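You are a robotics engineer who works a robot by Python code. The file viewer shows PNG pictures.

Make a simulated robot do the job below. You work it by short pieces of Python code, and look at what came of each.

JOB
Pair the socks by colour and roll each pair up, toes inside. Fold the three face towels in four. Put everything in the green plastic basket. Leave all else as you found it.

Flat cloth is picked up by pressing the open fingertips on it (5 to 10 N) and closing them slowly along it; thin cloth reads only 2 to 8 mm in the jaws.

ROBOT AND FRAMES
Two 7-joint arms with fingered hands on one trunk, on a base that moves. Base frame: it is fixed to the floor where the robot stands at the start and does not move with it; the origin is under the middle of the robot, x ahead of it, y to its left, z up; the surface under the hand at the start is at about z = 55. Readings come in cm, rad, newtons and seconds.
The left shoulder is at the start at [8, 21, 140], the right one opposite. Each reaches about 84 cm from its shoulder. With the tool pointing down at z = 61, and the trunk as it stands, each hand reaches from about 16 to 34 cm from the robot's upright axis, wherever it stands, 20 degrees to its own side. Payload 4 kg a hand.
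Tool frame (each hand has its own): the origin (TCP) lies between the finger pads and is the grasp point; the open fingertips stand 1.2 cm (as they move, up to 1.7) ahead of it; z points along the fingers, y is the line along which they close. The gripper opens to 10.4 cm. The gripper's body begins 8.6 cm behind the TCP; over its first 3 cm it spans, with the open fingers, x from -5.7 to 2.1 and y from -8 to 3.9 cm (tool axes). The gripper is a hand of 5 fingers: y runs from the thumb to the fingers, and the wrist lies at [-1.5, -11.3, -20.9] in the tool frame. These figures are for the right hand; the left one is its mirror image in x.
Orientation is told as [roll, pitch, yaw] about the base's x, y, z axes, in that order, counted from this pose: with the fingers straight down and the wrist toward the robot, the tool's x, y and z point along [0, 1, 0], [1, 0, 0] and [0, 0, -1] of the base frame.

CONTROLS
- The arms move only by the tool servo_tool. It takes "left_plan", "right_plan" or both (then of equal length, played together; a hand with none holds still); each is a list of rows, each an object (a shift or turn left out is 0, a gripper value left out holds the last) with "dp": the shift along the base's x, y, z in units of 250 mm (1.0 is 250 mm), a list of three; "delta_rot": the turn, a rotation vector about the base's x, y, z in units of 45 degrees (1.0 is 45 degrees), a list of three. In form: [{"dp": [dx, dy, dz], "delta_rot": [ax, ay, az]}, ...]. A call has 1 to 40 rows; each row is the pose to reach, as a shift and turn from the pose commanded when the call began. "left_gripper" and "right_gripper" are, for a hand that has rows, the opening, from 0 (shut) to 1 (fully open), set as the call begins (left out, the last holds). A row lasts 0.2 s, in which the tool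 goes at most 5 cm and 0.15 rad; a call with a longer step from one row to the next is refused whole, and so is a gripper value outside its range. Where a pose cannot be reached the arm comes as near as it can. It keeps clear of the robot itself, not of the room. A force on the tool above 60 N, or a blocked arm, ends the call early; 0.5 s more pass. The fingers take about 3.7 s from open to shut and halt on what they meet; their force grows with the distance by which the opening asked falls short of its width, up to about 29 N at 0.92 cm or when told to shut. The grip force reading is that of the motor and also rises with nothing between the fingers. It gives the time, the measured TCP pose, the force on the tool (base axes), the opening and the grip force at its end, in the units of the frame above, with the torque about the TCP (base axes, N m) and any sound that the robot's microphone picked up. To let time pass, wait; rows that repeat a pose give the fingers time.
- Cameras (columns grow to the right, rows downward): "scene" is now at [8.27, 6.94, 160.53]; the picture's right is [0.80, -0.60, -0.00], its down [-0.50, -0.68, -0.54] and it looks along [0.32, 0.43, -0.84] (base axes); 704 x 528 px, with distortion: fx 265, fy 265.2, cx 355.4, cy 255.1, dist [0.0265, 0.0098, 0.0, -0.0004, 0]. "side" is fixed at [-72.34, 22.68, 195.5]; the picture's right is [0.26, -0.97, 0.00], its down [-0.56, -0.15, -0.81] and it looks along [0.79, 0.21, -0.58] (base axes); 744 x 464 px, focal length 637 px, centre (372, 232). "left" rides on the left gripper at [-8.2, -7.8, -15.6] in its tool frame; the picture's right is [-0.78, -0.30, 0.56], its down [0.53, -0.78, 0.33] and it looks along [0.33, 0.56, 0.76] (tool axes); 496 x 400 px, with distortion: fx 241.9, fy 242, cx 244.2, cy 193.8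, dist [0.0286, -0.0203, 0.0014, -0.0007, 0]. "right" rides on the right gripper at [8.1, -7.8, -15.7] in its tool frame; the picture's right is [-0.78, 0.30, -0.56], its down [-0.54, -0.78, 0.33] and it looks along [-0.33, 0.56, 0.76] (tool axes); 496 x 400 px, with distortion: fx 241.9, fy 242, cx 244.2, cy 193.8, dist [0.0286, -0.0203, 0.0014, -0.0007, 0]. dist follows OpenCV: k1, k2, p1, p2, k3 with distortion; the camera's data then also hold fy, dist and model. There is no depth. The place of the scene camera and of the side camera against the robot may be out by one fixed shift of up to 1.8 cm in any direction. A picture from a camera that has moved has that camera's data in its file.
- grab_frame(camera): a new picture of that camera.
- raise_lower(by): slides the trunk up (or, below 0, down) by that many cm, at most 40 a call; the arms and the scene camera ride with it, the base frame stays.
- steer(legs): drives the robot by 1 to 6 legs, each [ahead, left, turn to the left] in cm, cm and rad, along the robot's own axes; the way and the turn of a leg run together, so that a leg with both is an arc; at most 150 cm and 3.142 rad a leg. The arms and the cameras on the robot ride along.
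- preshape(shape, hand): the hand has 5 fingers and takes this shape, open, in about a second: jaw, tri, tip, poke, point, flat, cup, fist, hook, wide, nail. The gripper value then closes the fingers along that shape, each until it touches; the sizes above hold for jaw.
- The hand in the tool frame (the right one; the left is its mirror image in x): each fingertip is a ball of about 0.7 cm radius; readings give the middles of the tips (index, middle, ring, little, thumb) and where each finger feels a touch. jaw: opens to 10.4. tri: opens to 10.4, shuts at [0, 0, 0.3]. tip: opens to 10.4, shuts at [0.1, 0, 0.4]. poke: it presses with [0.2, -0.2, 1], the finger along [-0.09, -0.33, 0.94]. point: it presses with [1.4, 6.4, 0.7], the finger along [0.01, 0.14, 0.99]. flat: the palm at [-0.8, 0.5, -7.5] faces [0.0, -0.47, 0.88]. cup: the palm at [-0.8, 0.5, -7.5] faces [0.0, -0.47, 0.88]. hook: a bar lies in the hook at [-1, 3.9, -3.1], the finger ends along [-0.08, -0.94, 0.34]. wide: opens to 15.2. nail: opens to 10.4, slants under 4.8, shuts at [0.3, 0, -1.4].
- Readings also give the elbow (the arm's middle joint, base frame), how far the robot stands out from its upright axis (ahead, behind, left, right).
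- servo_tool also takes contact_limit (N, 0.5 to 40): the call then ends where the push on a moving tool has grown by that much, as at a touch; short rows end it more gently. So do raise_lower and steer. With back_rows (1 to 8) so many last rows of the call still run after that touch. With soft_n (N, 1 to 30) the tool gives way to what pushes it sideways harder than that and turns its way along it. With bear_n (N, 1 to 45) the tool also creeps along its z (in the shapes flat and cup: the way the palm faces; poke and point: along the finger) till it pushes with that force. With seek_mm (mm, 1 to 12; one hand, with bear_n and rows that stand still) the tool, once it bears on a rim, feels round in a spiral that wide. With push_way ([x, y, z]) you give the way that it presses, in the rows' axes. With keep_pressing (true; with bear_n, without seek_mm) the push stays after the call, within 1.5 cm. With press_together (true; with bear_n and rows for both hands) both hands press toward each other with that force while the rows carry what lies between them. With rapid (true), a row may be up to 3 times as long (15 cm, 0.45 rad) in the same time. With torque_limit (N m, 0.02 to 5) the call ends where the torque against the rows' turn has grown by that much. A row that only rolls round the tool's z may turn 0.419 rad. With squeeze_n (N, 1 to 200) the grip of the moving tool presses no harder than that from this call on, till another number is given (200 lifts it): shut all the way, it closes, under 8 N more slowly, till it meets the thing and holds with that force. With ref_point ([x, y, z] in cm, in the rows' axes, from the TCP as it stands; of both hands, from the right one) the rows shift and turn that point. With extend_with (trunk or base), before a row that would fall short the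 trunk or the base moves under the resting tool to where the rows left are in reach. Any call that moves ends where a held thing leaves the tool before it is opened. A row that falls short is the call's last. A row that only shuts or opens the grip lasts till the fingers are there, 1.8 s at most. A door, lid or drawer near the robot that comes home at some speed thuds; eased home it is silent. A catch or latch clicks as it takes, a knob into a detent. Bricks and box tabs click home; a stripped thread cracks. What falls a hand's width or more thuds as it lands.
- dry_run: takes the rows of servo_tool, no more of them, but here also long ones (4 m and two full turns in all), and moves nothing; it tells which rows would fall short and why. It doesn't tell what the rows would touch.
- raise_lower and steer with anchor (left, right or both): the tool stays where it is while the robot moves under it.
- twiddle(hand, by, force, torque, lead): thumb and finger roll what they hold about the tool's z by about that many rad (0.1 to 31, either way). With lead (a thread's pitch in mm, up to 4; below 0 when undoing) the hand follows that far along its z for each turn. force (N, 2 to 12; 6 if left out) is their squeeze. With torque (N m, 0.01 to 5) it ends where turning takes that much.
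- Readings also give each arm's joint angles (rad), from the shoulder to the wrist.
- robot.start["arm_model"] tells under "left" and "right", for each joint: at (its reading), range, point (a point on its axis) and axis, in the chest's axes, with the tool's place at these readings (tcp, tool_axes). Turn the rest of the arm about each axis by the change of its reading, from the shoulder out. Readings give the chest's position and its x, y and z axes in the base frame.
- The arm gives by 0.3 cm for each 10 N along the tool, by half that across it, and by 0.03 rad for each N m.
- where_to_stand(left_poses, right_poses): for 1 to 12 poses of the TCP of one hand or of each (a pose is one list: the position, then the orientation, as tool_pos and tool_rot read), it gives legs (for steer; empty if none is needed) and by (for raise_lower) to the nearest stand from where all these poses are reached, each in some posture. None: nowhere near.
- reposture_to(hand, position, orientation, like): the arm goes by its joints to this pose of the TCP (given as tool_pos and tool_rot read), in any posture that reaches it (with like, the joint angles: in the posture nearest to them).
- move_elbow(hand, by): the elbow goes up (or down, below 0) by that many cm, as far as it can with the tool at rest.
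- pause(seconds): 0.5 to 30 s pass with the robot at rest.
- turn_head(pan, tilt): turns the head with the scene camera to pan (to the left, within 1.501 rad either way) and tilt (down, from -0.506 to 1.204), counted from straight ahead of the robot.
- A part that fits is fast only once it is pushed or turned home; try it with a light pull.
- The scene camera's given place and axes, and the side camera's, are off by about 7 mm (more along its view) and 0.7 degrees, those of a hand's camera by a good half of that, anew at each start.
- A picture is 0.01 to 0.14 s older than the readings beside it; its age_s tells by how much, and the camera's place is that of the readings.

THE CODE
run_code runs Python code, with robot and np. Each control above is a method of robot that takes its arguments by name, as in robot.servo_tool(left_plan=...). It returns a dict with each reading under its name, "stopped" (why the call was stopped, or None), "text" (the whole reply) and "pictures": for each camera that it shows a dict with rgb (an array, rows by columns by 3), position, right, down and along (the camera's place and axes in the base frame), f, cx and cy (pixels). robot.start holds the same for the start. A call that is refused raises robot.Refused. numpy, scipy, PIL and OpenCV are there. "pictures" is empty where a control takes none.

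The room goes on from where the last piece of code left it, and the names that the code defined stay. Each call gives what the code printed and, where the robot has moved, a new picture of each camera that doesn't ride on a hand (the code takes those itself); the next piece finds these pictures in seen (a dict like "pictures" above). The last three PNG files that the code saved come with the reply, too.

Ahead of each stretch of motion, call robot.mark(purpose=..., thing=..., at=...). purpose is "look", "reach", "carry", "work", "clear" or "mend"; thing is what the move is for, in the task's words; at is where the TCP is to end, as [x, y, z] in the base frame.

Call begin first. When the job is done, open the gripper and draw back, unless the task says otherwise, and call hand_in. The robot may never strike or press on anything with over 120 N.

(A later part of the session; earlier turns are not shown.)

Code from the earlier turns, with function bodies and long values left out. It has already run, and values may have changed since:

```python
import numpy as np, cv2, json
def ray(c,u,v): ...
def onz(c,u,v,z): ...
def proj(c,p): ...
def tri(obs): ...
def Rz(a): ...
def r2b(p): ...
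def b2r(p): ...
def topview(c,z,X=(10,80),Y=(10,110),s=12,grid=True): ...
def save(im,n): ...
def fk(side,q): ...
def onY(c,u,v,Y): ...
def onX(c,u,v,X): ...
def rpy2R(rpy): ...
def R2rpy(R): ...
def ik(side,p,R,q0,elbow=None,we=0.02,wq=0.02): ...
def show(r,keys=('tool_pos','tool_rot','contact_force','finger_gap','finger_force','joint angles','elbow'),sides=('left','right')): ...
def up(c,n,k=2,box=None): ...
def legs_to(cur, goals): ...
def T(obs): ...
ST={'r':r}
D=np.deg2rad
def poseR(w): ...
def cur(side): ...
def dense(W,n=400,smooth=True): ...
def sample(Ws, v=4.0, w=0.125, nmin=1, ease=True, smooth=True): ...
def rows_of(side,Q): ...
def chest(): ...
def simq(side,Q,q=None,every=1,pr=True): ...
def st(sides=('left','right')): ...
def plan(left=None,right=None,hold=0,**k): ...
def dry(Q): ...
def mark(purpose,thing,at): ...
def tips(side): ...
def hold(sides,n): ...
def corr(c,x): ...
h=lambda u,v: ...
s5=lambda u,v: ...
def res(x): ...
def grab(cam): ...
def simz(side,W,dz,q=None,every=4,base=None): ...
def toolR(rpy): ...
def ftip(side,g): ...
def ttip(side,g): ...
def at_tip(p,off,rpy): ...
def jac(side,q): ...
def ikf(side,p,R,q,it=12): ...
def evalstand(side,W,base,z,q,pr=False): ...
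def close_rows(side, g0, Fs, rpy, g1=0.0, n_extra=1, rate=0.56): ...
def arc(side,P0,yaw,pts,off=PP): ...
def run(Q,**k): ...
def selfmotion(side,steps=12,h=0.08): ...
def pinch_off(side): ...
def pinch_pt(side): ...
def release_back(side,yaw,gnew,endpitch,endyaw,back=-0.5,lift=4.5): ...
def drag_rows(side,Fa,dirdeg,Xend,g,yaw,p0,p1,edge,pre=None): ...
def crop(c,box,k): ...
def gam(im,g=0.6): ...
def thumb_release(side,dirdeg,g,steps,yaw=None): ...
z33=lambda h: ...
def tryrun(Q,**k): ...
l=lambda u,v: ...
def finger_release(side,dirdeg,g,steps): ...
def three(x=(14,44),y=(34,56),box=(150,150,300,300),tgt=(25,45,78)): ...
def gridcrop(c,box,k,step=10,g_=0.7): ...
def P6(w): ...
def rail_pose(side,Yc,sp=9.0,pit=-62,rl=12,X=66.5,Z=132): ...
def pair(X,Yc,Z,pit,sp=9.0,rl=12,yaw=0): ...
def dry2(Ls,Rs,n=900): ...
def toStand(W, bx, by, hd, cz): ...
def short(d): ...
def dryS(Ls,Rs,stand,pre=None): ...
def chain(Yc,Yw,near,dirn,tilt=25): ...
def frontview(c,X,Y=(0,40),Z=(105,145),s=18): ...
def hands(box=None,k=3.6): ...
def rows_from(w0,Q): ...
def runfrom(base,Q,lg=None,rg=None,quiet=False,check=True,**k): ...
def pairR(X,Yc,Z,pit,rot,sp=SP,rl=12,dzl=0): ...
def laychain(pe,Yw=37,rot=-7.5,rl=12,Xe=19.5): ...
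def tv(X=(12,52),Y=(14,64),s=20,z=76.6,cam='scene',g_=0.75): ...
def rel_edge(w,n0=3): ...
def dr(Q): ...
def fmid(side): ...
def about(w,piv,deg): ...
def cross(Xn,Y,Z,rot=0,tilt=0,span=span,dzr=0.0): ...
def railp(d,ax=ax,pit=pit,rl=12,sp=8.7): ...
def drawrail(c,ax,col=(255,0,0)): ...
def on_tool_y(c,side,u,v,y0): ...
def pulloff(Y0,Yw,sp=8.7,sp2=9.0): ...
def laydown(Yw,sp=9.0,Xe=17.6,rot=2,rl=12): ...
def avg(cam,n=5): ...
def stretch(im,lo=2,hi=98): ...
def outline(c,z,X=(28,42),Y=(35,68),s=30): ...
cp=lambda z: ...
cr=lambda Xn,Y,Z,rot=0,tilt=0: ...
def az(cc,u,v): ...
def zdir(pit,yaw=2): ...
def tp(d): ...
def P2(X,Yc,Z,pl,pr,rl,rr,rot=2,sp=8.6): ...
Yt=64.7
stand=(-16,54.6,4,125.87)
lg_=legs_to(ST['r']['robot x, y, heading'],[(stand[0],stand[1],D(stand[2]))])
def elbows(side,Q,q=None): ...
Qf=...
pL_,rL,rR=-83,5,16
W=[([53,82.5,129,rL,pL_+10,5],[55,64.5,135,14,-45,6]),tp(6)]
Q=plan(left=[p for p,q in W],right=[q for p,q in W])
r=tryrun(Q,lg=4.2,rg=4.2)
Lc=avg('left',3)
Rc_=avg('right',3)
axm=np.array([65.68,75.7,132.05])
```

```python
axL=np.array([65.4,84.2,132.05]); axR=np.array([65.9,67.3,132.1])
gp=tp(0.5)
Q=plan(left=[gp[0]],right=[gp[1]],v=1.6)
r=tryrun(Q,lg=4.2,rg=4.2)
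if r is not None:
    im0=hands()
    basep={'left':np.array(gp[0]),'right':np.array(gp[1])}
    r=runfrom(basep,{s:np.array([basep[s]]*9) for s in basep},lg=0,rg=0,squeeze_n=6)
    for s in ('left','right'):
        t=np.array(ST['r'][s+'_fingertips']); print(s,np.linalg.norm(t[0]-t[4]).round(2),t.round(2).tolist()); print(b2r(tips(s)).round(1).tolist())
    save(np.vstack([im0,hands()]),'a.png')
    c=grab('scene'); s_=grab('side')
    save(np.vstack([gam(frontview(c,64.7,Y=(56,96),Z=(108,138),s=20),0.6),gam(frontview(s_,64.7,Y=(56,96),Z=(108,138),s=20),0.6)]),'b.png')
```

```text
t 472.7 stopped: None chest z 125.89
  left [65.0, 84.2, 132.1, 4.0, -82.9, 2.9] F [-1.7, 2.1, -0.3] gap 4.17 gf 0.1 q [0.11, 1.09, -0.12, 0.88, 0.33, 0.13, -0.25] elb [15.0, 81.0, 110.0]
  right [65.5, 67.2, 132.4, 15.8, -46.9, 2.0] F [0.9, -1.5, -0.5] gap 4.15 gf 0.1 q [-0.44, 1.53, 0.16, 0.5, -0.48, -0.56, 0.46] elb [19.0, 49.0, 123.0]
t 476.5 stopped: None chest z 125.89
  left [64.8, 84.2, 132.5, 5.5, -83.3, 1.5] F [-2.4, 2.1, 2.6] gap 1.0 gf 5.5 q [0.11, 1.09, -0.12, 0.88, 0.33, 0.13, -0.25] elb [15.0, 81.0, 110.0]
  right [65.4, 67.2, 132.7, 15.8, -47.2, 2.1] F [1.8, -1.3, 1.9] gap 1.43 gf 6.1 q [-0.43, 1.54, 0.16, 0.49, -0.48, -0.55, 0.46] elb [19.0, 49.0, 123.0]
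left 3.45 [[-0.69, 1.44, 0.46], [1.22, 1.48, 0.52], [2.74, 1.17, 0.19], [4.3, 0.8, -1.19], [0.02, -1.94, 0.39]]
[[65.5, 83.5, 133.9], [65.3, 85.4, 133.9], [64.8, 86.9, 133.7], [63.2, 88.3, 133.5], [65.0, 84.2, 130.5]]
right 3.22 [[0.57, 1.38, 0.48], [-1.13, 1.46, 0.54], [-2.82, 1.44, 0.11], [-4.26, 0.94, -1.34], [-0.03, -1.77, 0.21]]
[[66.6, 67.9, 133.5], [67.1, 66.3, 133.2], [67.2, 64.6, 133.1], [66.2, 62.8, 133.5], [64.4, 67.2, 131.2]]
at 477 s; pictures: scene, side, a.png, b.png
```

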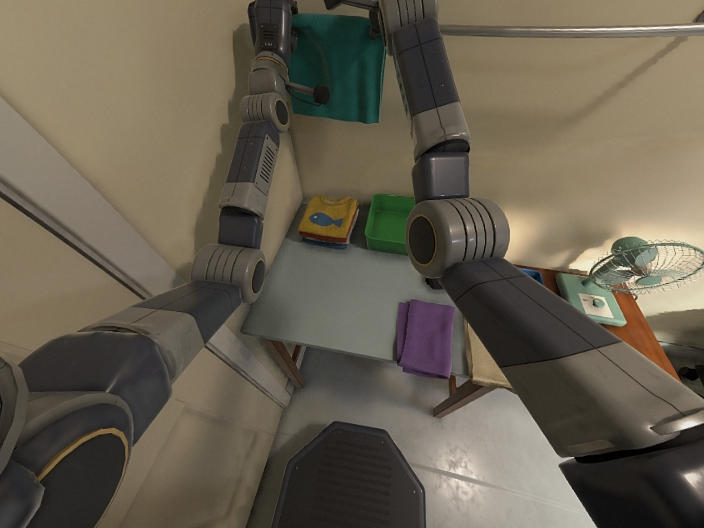

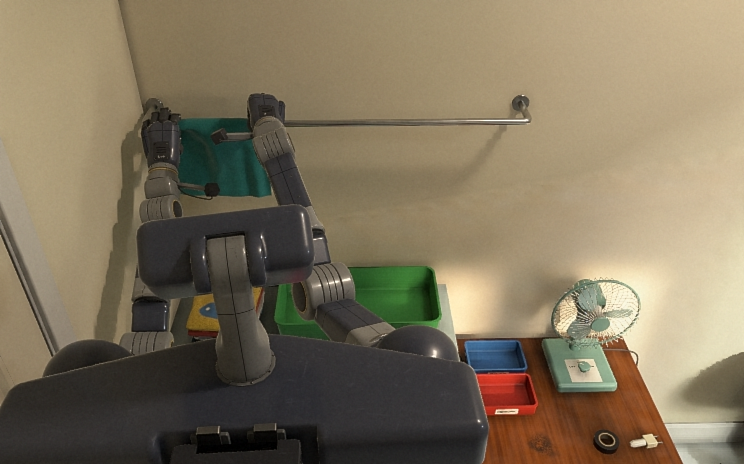

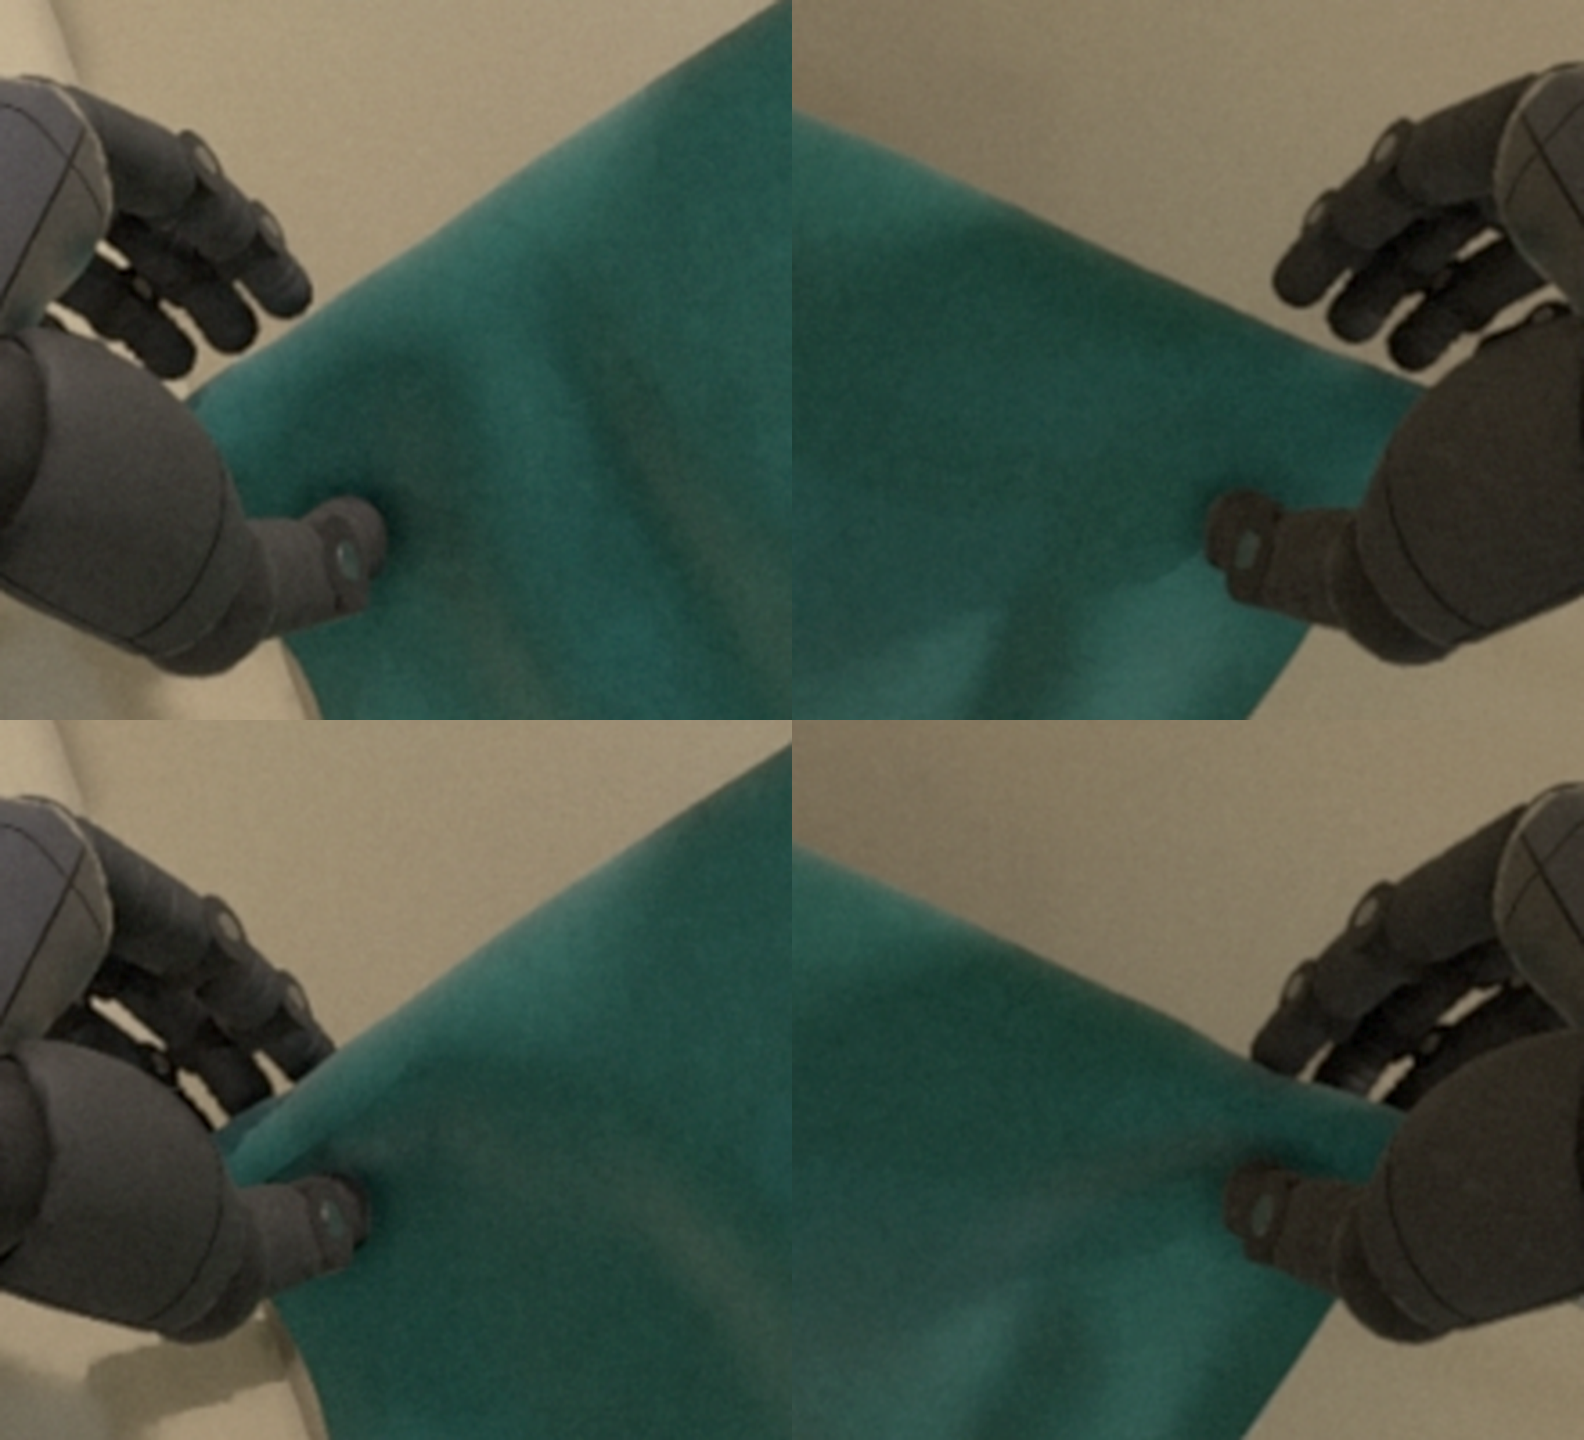

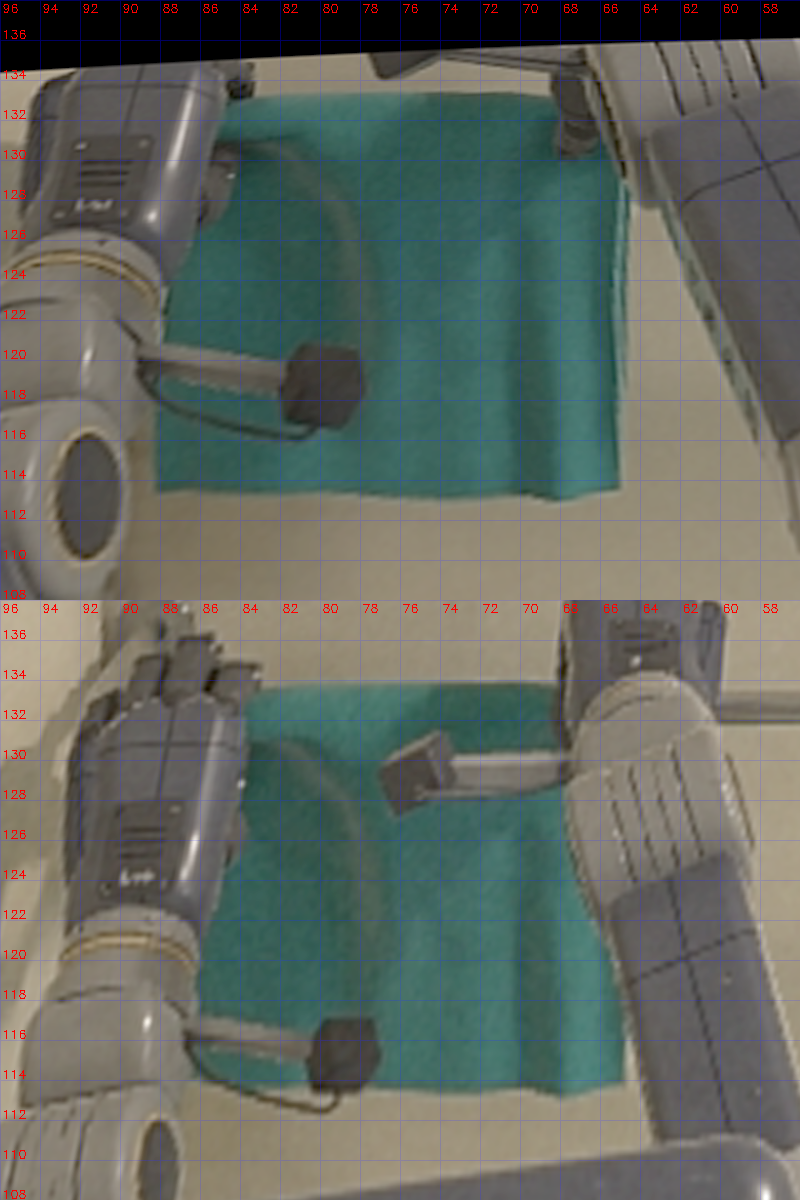

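```python
mark('work','teal face towel',tp(3.1)[0])
ds=[0.62,0.74,0.86,0.98,1.08,1.18,1.27,1.35,1.42,1.48,1.52,1.55,1.55]
Q={'left':np.array([tp(d)[0] for d in ds]),'right':np.array([tp(d)[1] for d in ds])}
r=runfrom(basep,Q,lg=0,rg=0,squeeze_n=6)
basep={s:Q[s][-1] for s in Q}
for s in ('left','right'):
    t=np.array(ST['r'][s+'_fingertips']); print(s,np.linalg.norm(t[0]-t[4]).round(2),t.round(2).tolist()); print(b2r(tips(s)).round(1).tolist())
save(gam(hands(),0.7),'a.png')
c=grab('scene'); save(gam(frontview(c,64.2,Y=(56,96),Z=(108,138),s=20),0.6),'b.png')
```

```text
t 479.2 stopped: None chest z 125.89
  left [63.8, 84.2, 132.5, 3.9, -83.1, 3.1] F [-3.1, 3.0, 2.3] gap 0.92 gf 6.1 q [0.11, 1.06, -0.1, 0.95, 0.33, 0.1, -0.26] elb [15.0, 81.0, 110.0]
  right [64.6, 67.2, 133.3, 15.8, -47.1, 2.0] F [1.0, -1.1, 0.7] gap 1.26 gf 5.8 q [-0.44, 1.53, 0.16, 0.55, -0.47, -0.59, 0.44] elb [19.0, 49.0, 123.0]
left 2.25 [[-0.69, 1.22, 0.59], [1.17, 1.19, 0.39], [2.73, 0.95, 0.06], [4.3, 0.8, -1.19], [0.04, -0.88, 0.25]]
[[64.6, 83.6, 133.6], [64.2, 85.4, 133.6], [63.6, 86.9, 133.4], [62.2, 88.3, 133.5], [63.9, 84.2, 131.6]]
right 2.09 [[0.55, 0.78, 0.33], [-1.08, 1.26, 0.37], [-2.78, 1.41, 0.01], [-4.26, 0.94, -1.34], [-0.1, -1.2, 0.22]]
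[[65.3, 67.8, 133.8], [66.0, 66.3, 133.8], [66.3, 64.6, 133.8], [65.3, 62.7, 134.1], [64.0, 67.1, 132.3]]
at 480 s; pictures: scene, side, a.png, b.png
```

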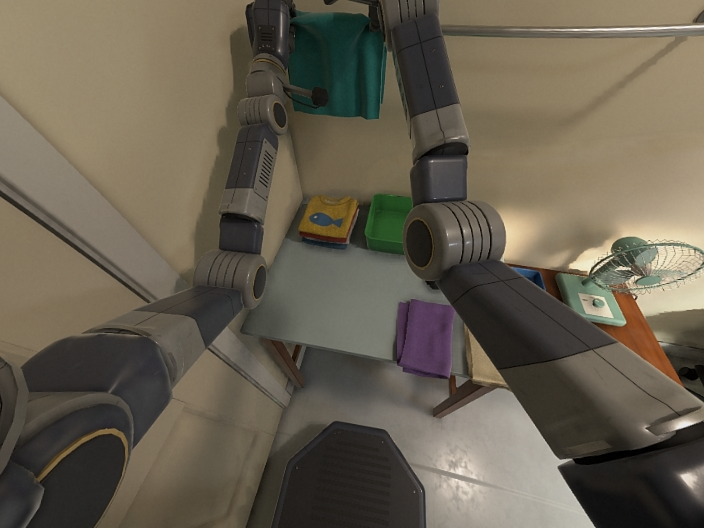

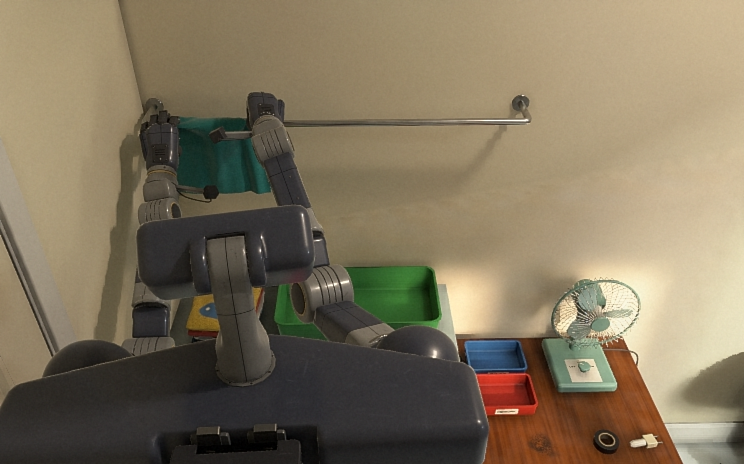

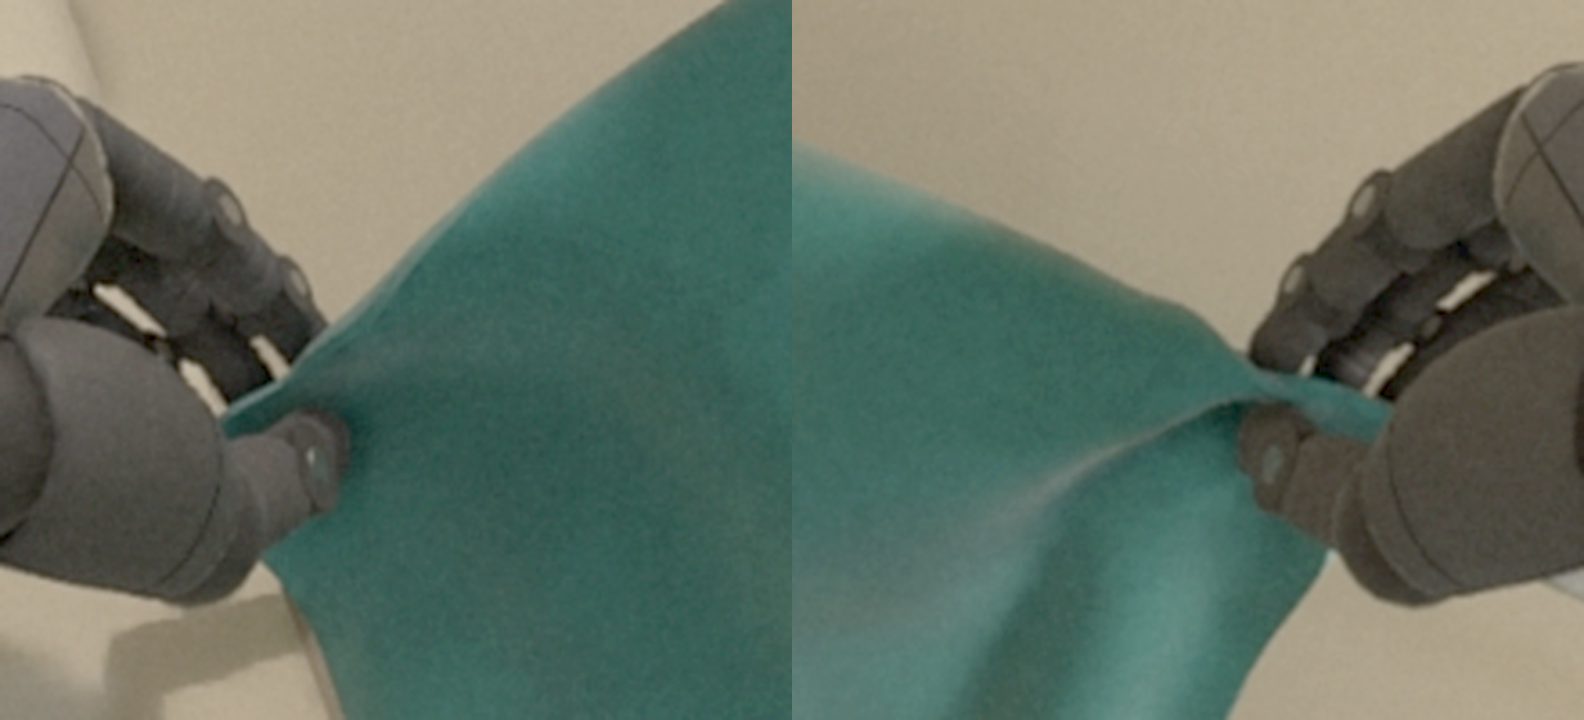

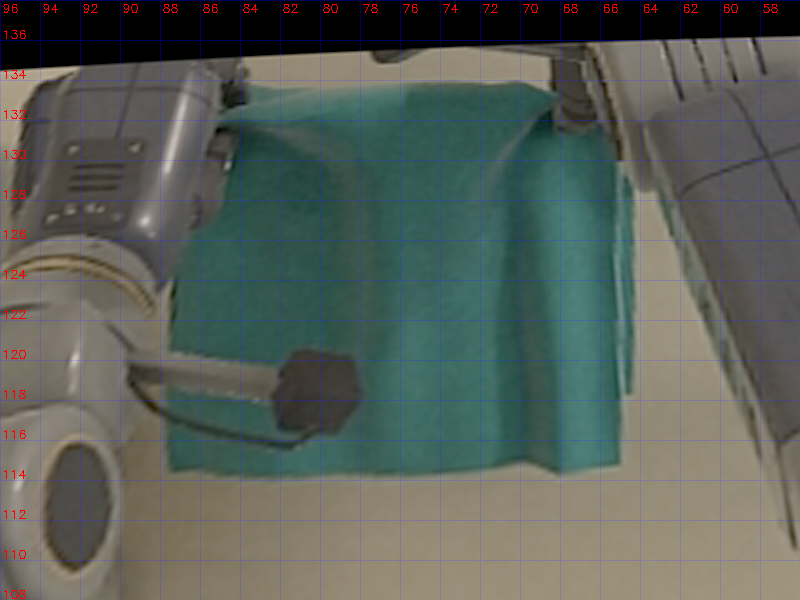

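```python
ds=[1.6,1.72,1.87,2.05,2.3,2.6,3.0]
Q={'left':np.array([tp(d)[0] for d in ds]),'right':np.array([tp(d)[1] for d in ds])}
r=runfrom(basep,Q,lg=0,rg=0,squeeze_n=14)
for s in ('left','right'):
    t=np.array(ST['r'][s+'_fingertips']); print(s,np.linalg.norm(t[0]-t[4]).round(2),t.round(2).tolist())
save(gam(hands(),0.7),'a.png')
c=grab('scene'); save(gam(frontview(c,63.2,Y=(56,96),Z=(108,138),s=20),0.6),'b.png')
Yt=65.3
W=[P2(57.5,75.5,139,-70,-47,4,16,sp=8.5),P2(49,74,141.5,-62,-47,3,17,sp=8.6),P2(43,71,133,-55,-45,2,18,sp=8.8),P2(42.5,66.5,115,-47,-41,2,19,sp=9.0),P2(42.5,Yt,103,-43,-38,2,19,sp=9.1)]
Wl=[P2(42,Yt,98.6,-42,-37,2,19,sp=9.1),P2(40.6,Yt,96,-41,-36,2,19,sp=9.1),P2(37,Yt,94.2,-40,-35,2,19,sp=9.1),P2(31,Yt,91,-38,-33,2,19,sp=9.1),P2(24.6,Yt,85.3,-36,-32,2,19,sp=9.1),P2(20,Yt,80.4,-34,-31,2,19,sp=9.1),P2(17.5,Yt,77.7,-33,-31,2,19,sp=9.1)]
Q=plan(left=[p for p,q in W+Wl],right=[q for p,q in W+Wl]); dry(Q)
_=simq('left',Q['left'],every=3); _=simq('right',Q['right'],every=3)
```

```text
t 482.3 stopped: None chest z 125.89
  left [62.4, 84.1, 132.4, 4.0, -82.9, 3.0] F [-1.4, 4.3, 1.4] gap 0.7 gf 14.3 q [0.1, 1.01, -0.06, 1.04, 0.32, 0.04, -0.27] elb [14.0, 80.0, 108.0]
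  right [63.6, 67.2, 134.1, 15.9, -46.9, 2.0] F [0.8, -0.7, -2.5] gap 0.48 gf 6.8 q [-0.46, 1.51, 0.16, 0.62, -0.45, -0.65, 0.42] elb [19.0, 49.0, 122.0]
left 1.96 [[-0.69, 1.15, 0.46], [1.1, 0.95, 0.29], [2.67, 0.69, -0.1], [4.3, 0.69, -1.25], [0.0, -0.65, 0.09]]
right 1.95 [[0.6, 0.81, 0.3], [-1.05, 0.96, 0.42], [-2.66, 1.21, 0.04], [-4.26, 0.94, -1.34], [-0.03, -1.03, 0.25]]
rows 26 every row is in reach
left fingertips at the last pose, as now bent (base frame): [[-1.1, 76.0, 78.0], [-1.7, 77.7, 78.1], [-2.7, 79.1, 78.3], [-3.7, 80.4, 79.3], [-2.9, 76.1, 77.3]]
right fingertips at the last pose, as now bent (base frame): [[3.5, 59.8, 78.0], [4.4, 58.4, 77.6], [5.1, 56.9, 77.6], [5.1, 54.9, 78.0], [2.2, 58.8, 77.0]]
[ 62.  84. 134.   4. -80.   3.] [ 0.07  1.04  0.    1.1   0.28 -0.11 -0.28] 0.0 [ 15.  80. 109.]
[ 53.  83. 141.   4. -65.   2.] [ 0.04  1.16  0.09  1.5   0.1  -0.88 -0.16] 0.0 [ 17.  79. 112.]
[ 44.  81. 136.   2. -57.   2.] [ 0.01  1.03  0.09  1.87  0.06 -1.27 -0.11] 0.0 [ 15.  78. 109.]
[ 42.  78. 125.   2. -51.   2.] [-0.06  0.7   0.06  2.01 -0.02 -1.17 -0.05] 0.0 [  8.  76. 102.]
[ 42.  75. 114.   2. -47.   2.] [-0.13  0.38  0.04  1.99 -0.11 -0.91  0.04] 0.0 [-0. 75. 97.]
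[ 42.  74. 102.   2. -43.   2.] [-0.17  0.16  0.05  1.84 -0.21 -0.61  0.16] 0.0 [-7. 76. 96.]
[ 36.  74.  94.   2. -40.   2.] [-0.17 -0.13  0.02  1.85 -0.35 -0.4   0.34] 0.0 [-16.  77.  96.]
[ 26.  74.  87.   2. -37.   2.] [ 0.06 -0.48 -0.14  1.89 -0.55 -0.14  0.47] 0.0 [-25.  74. 100.]
[ 18.  74.  79.   2. -33.   2.] [ 0.26 -0.68 -0.14  1.71 -0.57  0.22  0.39] 0.0 [-29.  70. 104.]
[ 17.  74.  78.   2. -33.   2.] [ 0.28 -0.7  -0.13  1.67 -0.57  0.27  0.38] 0.0 [-29.  69. 104.]
[ 63.  67. 135.  16. -47.   2.] [-0.47  1.52  0.16  0.65 -0.45 -0.69  0.41] 0.0 [ 19.  50. 122.]
[ 53.  66. 141.  16. -47.   2.] [-0.58  1.45  0.14  1.09 -0.43 -1.05  0.3 ] 0.0 [ 17.  52. 120.]
[ 44.  63. 136.  18. -46.   2.] [-0.65  1.21  0.14  1.58 -0.41 -1.29  0.23] 0.0 [ 14.  52. 113.]
[ 43.  60. 125.  19. -43.   2.] [-0.64  0.85  0.21  1.82 -0.31 -1.2   0.22] 0.0 [  9.  48. 105.]
[ 43.  57. 114.  19. -41.   2.] [-0.61  0.51  0.27  1.87 -0.19 -0.96  0.26] 0.0 [ 3. 43. 99.]
[ 43.  56. 102.  19. -38.   2.] [-0.62  0.26  0.31  1.75 -0.16 -0.66  0.33] 0.0 [-3. 38. 96.]
[ 37.  56.  94.  19. -35.   2.] [-0.71 -0.01  0.27  1.76 -0.42 -0.5   0.71] 0.0 [-9. 33. 96.]
[ 27.  56.  87.  19. -32.   2.] [-0.68 -0.3  -0.    1.8  -1.01 -0.49  1.39] 0.0 [-15.  27.  98.]
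[ 19.  56.  79.  19. -31.   2.] [-0.77 -0.42 -0.15  1.59 -1.59 -0.63  2.08] 0.0 [-16.  24.  99.]
[ 18.  56.  78.  19. -31.   2.] [-0.79 -0.43 -0.17  1.55 -1.64 -0.67  2.15] 0.0 [-16.  23.  99.]
at 483 s; pictures: scene, side, a.png, b.png
```

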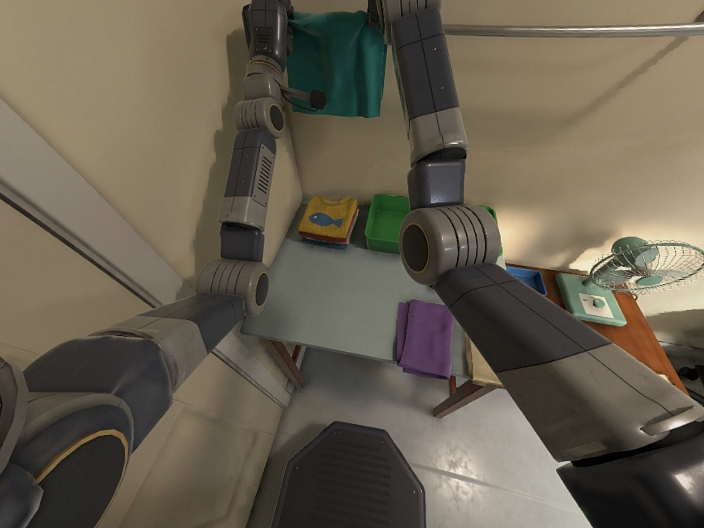

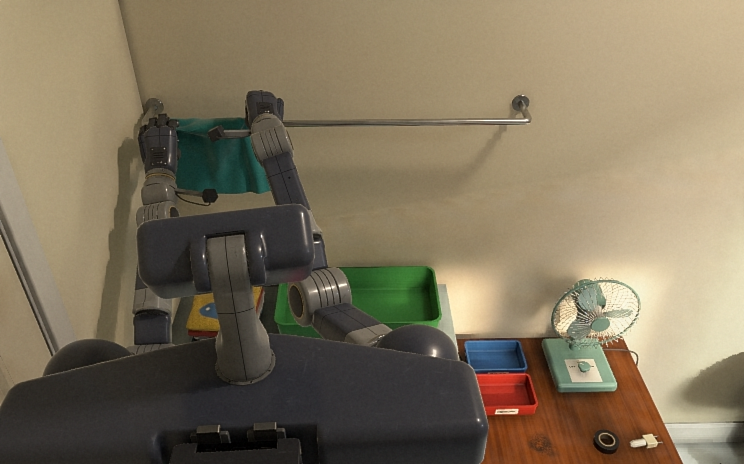

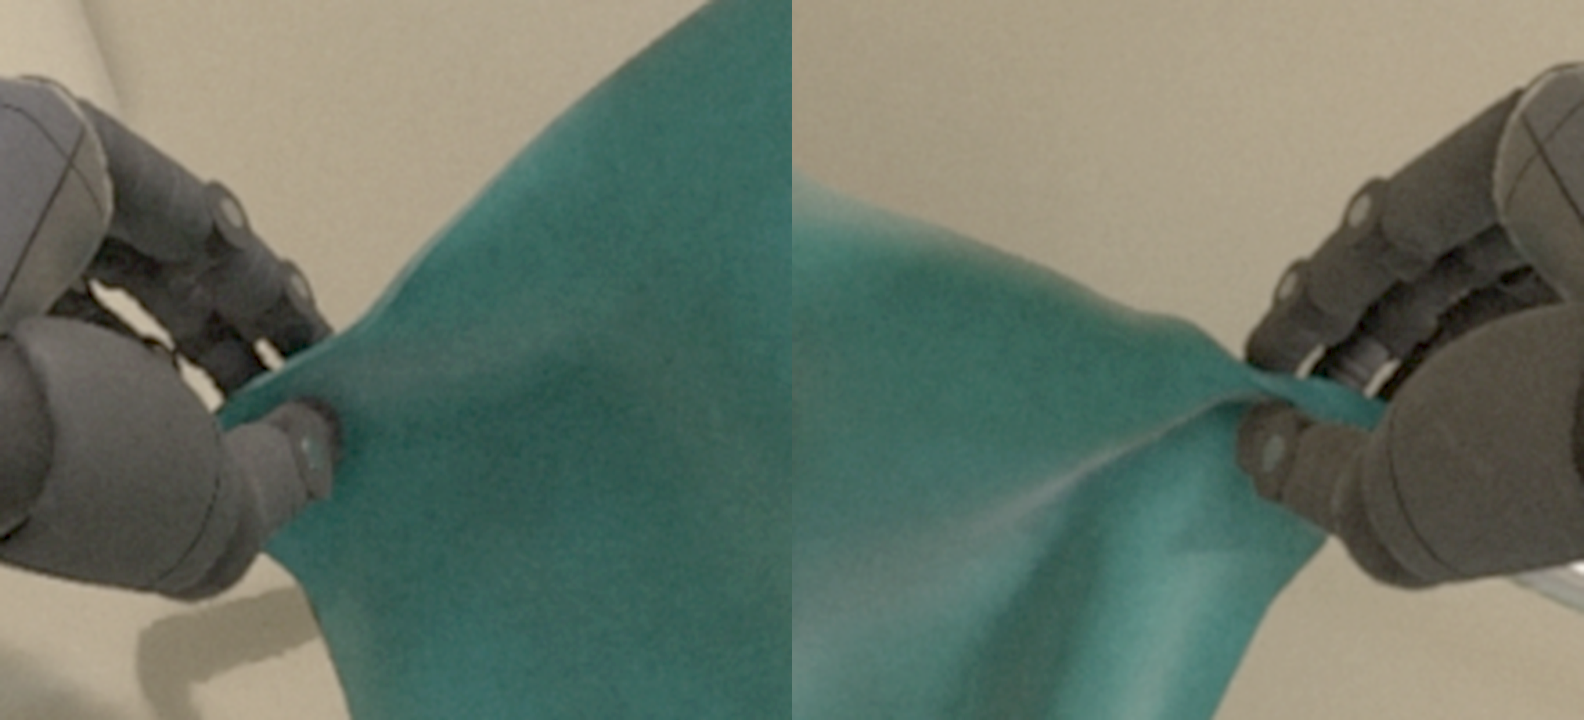

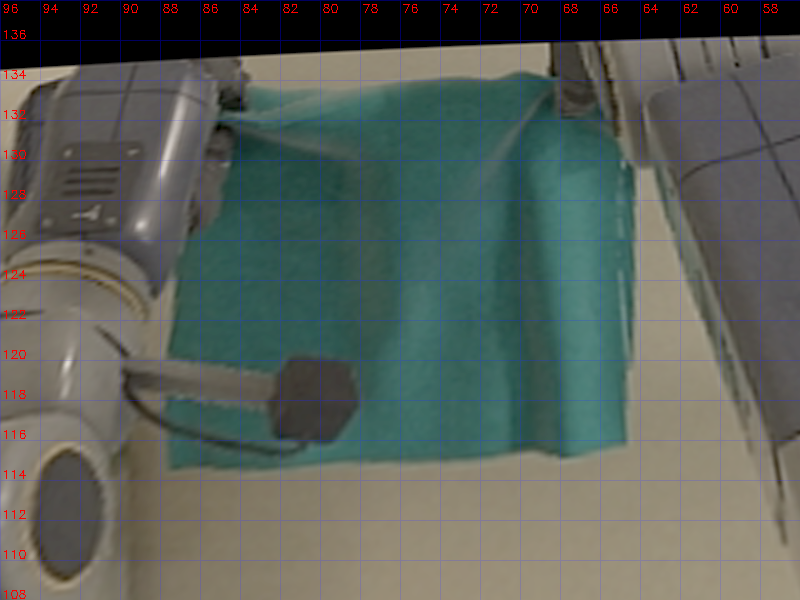

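```python
mark('carry','teal face towel',Wl[-1][0])
Q=plan(left=[p for p,q in W],right=[q for p,q in W],v=3.0)
r=tryrun(Q,lg=0,rg=0,squeeze_n=14)
for s in ('left','right'):
    t=np.array(ST['r'][s+'_fingertips']); print(s,np.linalg.norm(t[0]-t[4]).round(2))
c=grab('scene'); Lc=grab('left'); Rc_=grab('right')
save(np.hstack([gam(crop(c,(260,170,460,320),5),0.6),gam(frontview(c,43,Y=(46,84),Z=(72,109.5),s=20)[:750],0.6)]),'a.png')
save(np.hstack([gridcrop(Lc,(96,100,496,400),2.4,step=20,g_=0.6),gridcrop(Rc_,(0,100,400,400),2.4,step=20,g_=0.6)]),'b.png')
```

```text
t 488.1 stopped: None chest z 125.94
  left [42.1, 74.3, 103.0, 2.3, -42.9, 1.5] F [-0.5, -2.2, 0.5] gap 0.59 gf 13.8 q [-0.26, 0.17, 0.14, 1.85, -0.19, -0.62, 0.12] elb [-7.0, 75.0, 96.0]
  right [42.8, 56.1, 103.0, 19.2, -38.2, 1.8] F [0.7, 1.9, -1.6] gap 0.2 gf 6.6 q [-0.63, 0.26, 0.32, 1.77, -0.15, -0.67, 0.32] elb [-3.0, 39.0, 96.0]
left 1.97
right 1.79
at 488 s; pictures: scene, side, a.png, b.png
```

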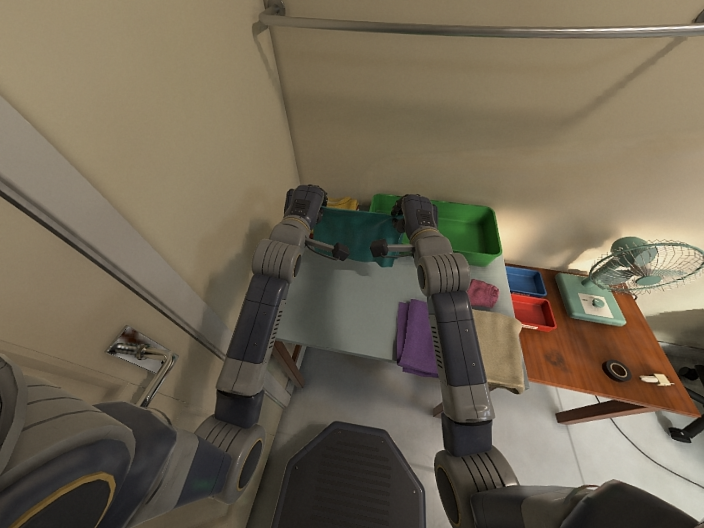

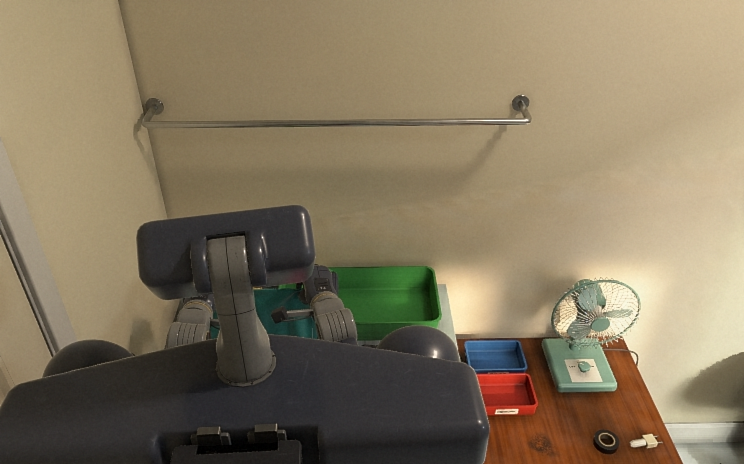

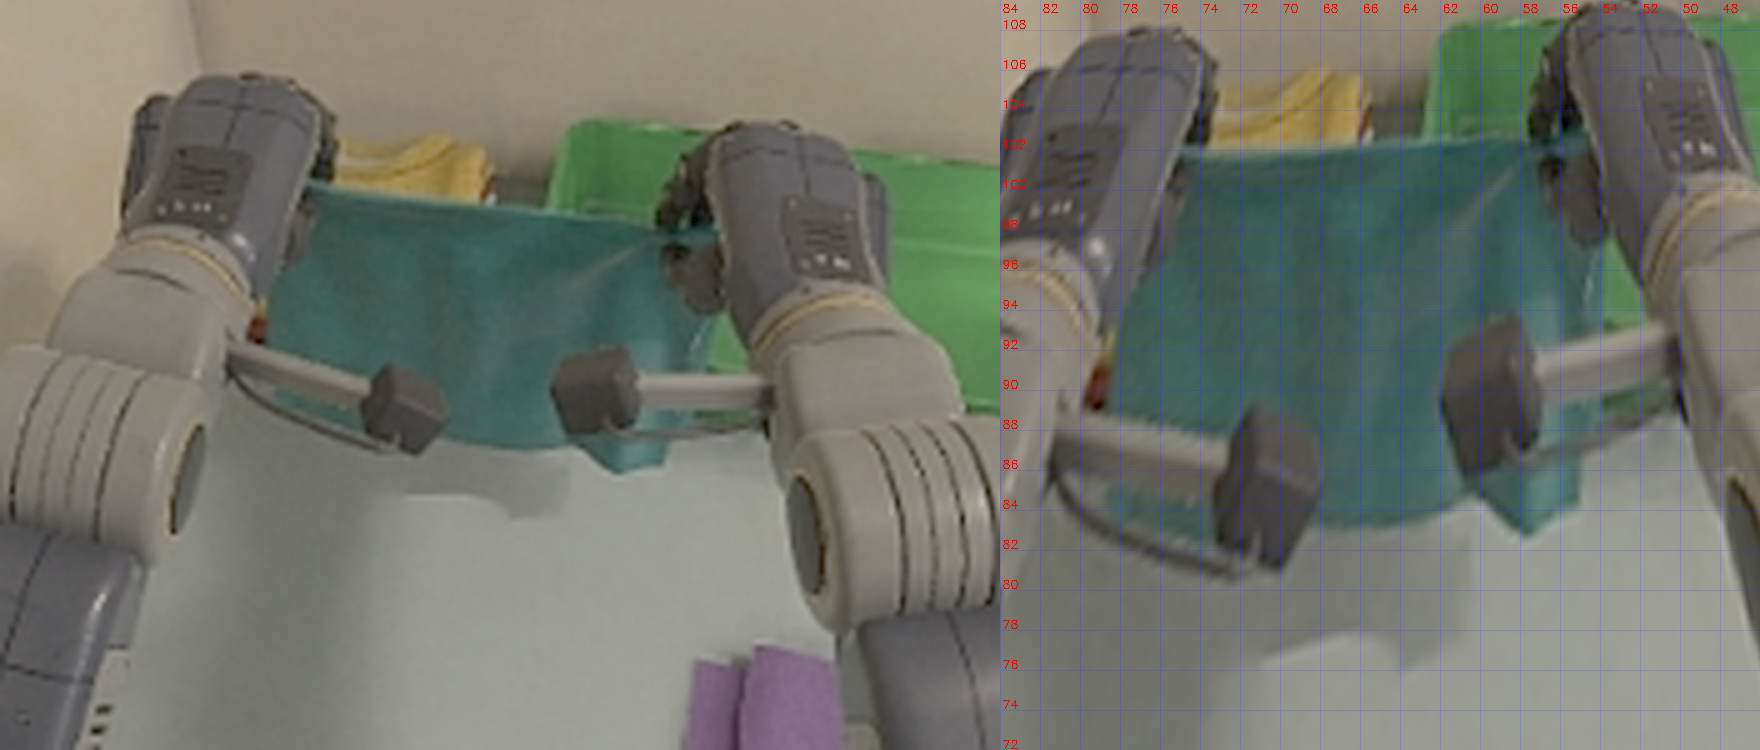

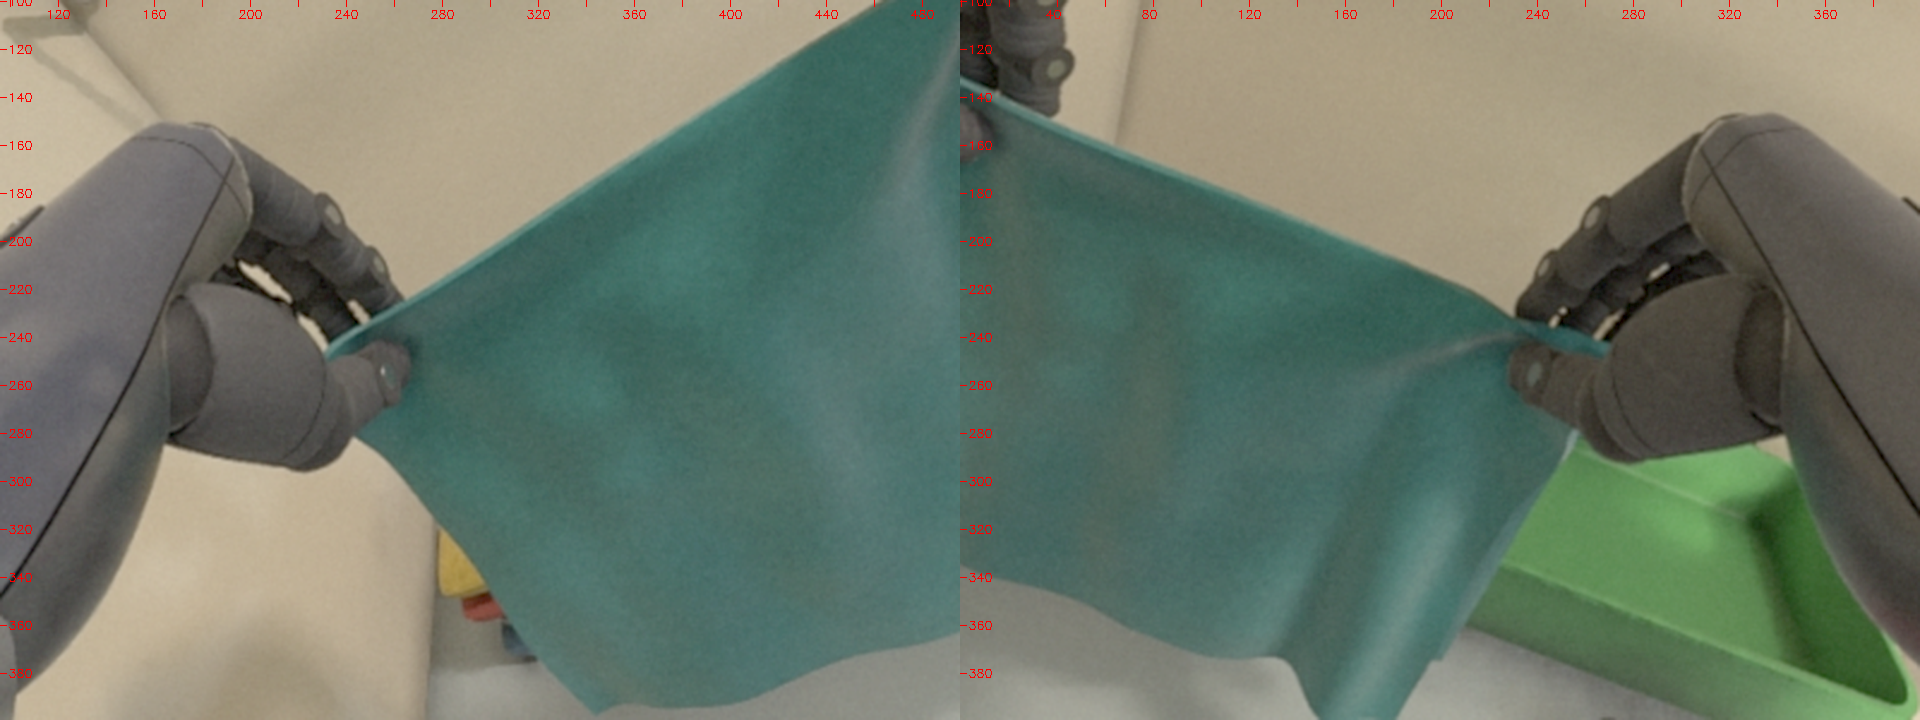

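```python
Wl=[P2(42,Yt,98.0,-42,-37,2,19,sp=9.1),P2(40.4,Yt,95.3,-41,-36,2,19,sp=9.1),P2(36.8,Yt,93.6,-40,-35,2,19,sp=9.1),P2(31,Yt,90.6,-38,-33,2,19,sp=9.1),P2(24.6,Yt,85.1,-36,-32,2,19,sp=9.1),P2(20.2,Yt,80.4,-34,-31,2,19,sp=9.1),P2(17.7,Yt,77.8,-33,-31,2,19,sp=9.1)]
Q=plan(left=[p for p,q in Wl],right=[q for p,q in Wl],v=1.7)
r=tryrun(Q,lg=0,rg=0,squeeze_n=14)
c=avg('scene',3); Lc=grab('left'); Rc_=grab('right')
save(gam(topview(c,76.8,X=(10,46),Y=(42,86),s=24),0.6),'a.png')
save(np.hstack([gridcrop(Lc,(96,0,496,400),2.2,step=20,g_=0.6),gridcrop(Rc_,(0,0,400,400),2.2,step=20,g_=0.6)]),'b.png')
```

```text
t 497.4 stopped: None chest z 125.9
  left [17.4, 74.5, 77.9, 2.0, -33.2, 2.1] F [0.0, -3.5, 0.3] gap 0.59 gf 13.6 q [0.34, -0.7, -0.14, 1.67, -0.7, 0.28, 0.48] elb [-29.0, 68.0, 104.0]
  right [18.0, 56.3, 77.8, 19.1, -30.9, 2.3] F [-0.3, -0.3, 1.4] gap 0.0 gf 6.9 q [-0.79, -0.42, -0.15, 1.55, -1.64, -0.65, 2.15] elb [-16.0, 23.0, 99.0]
at 497 s; pictures: scene, side, a.png, b.png
```

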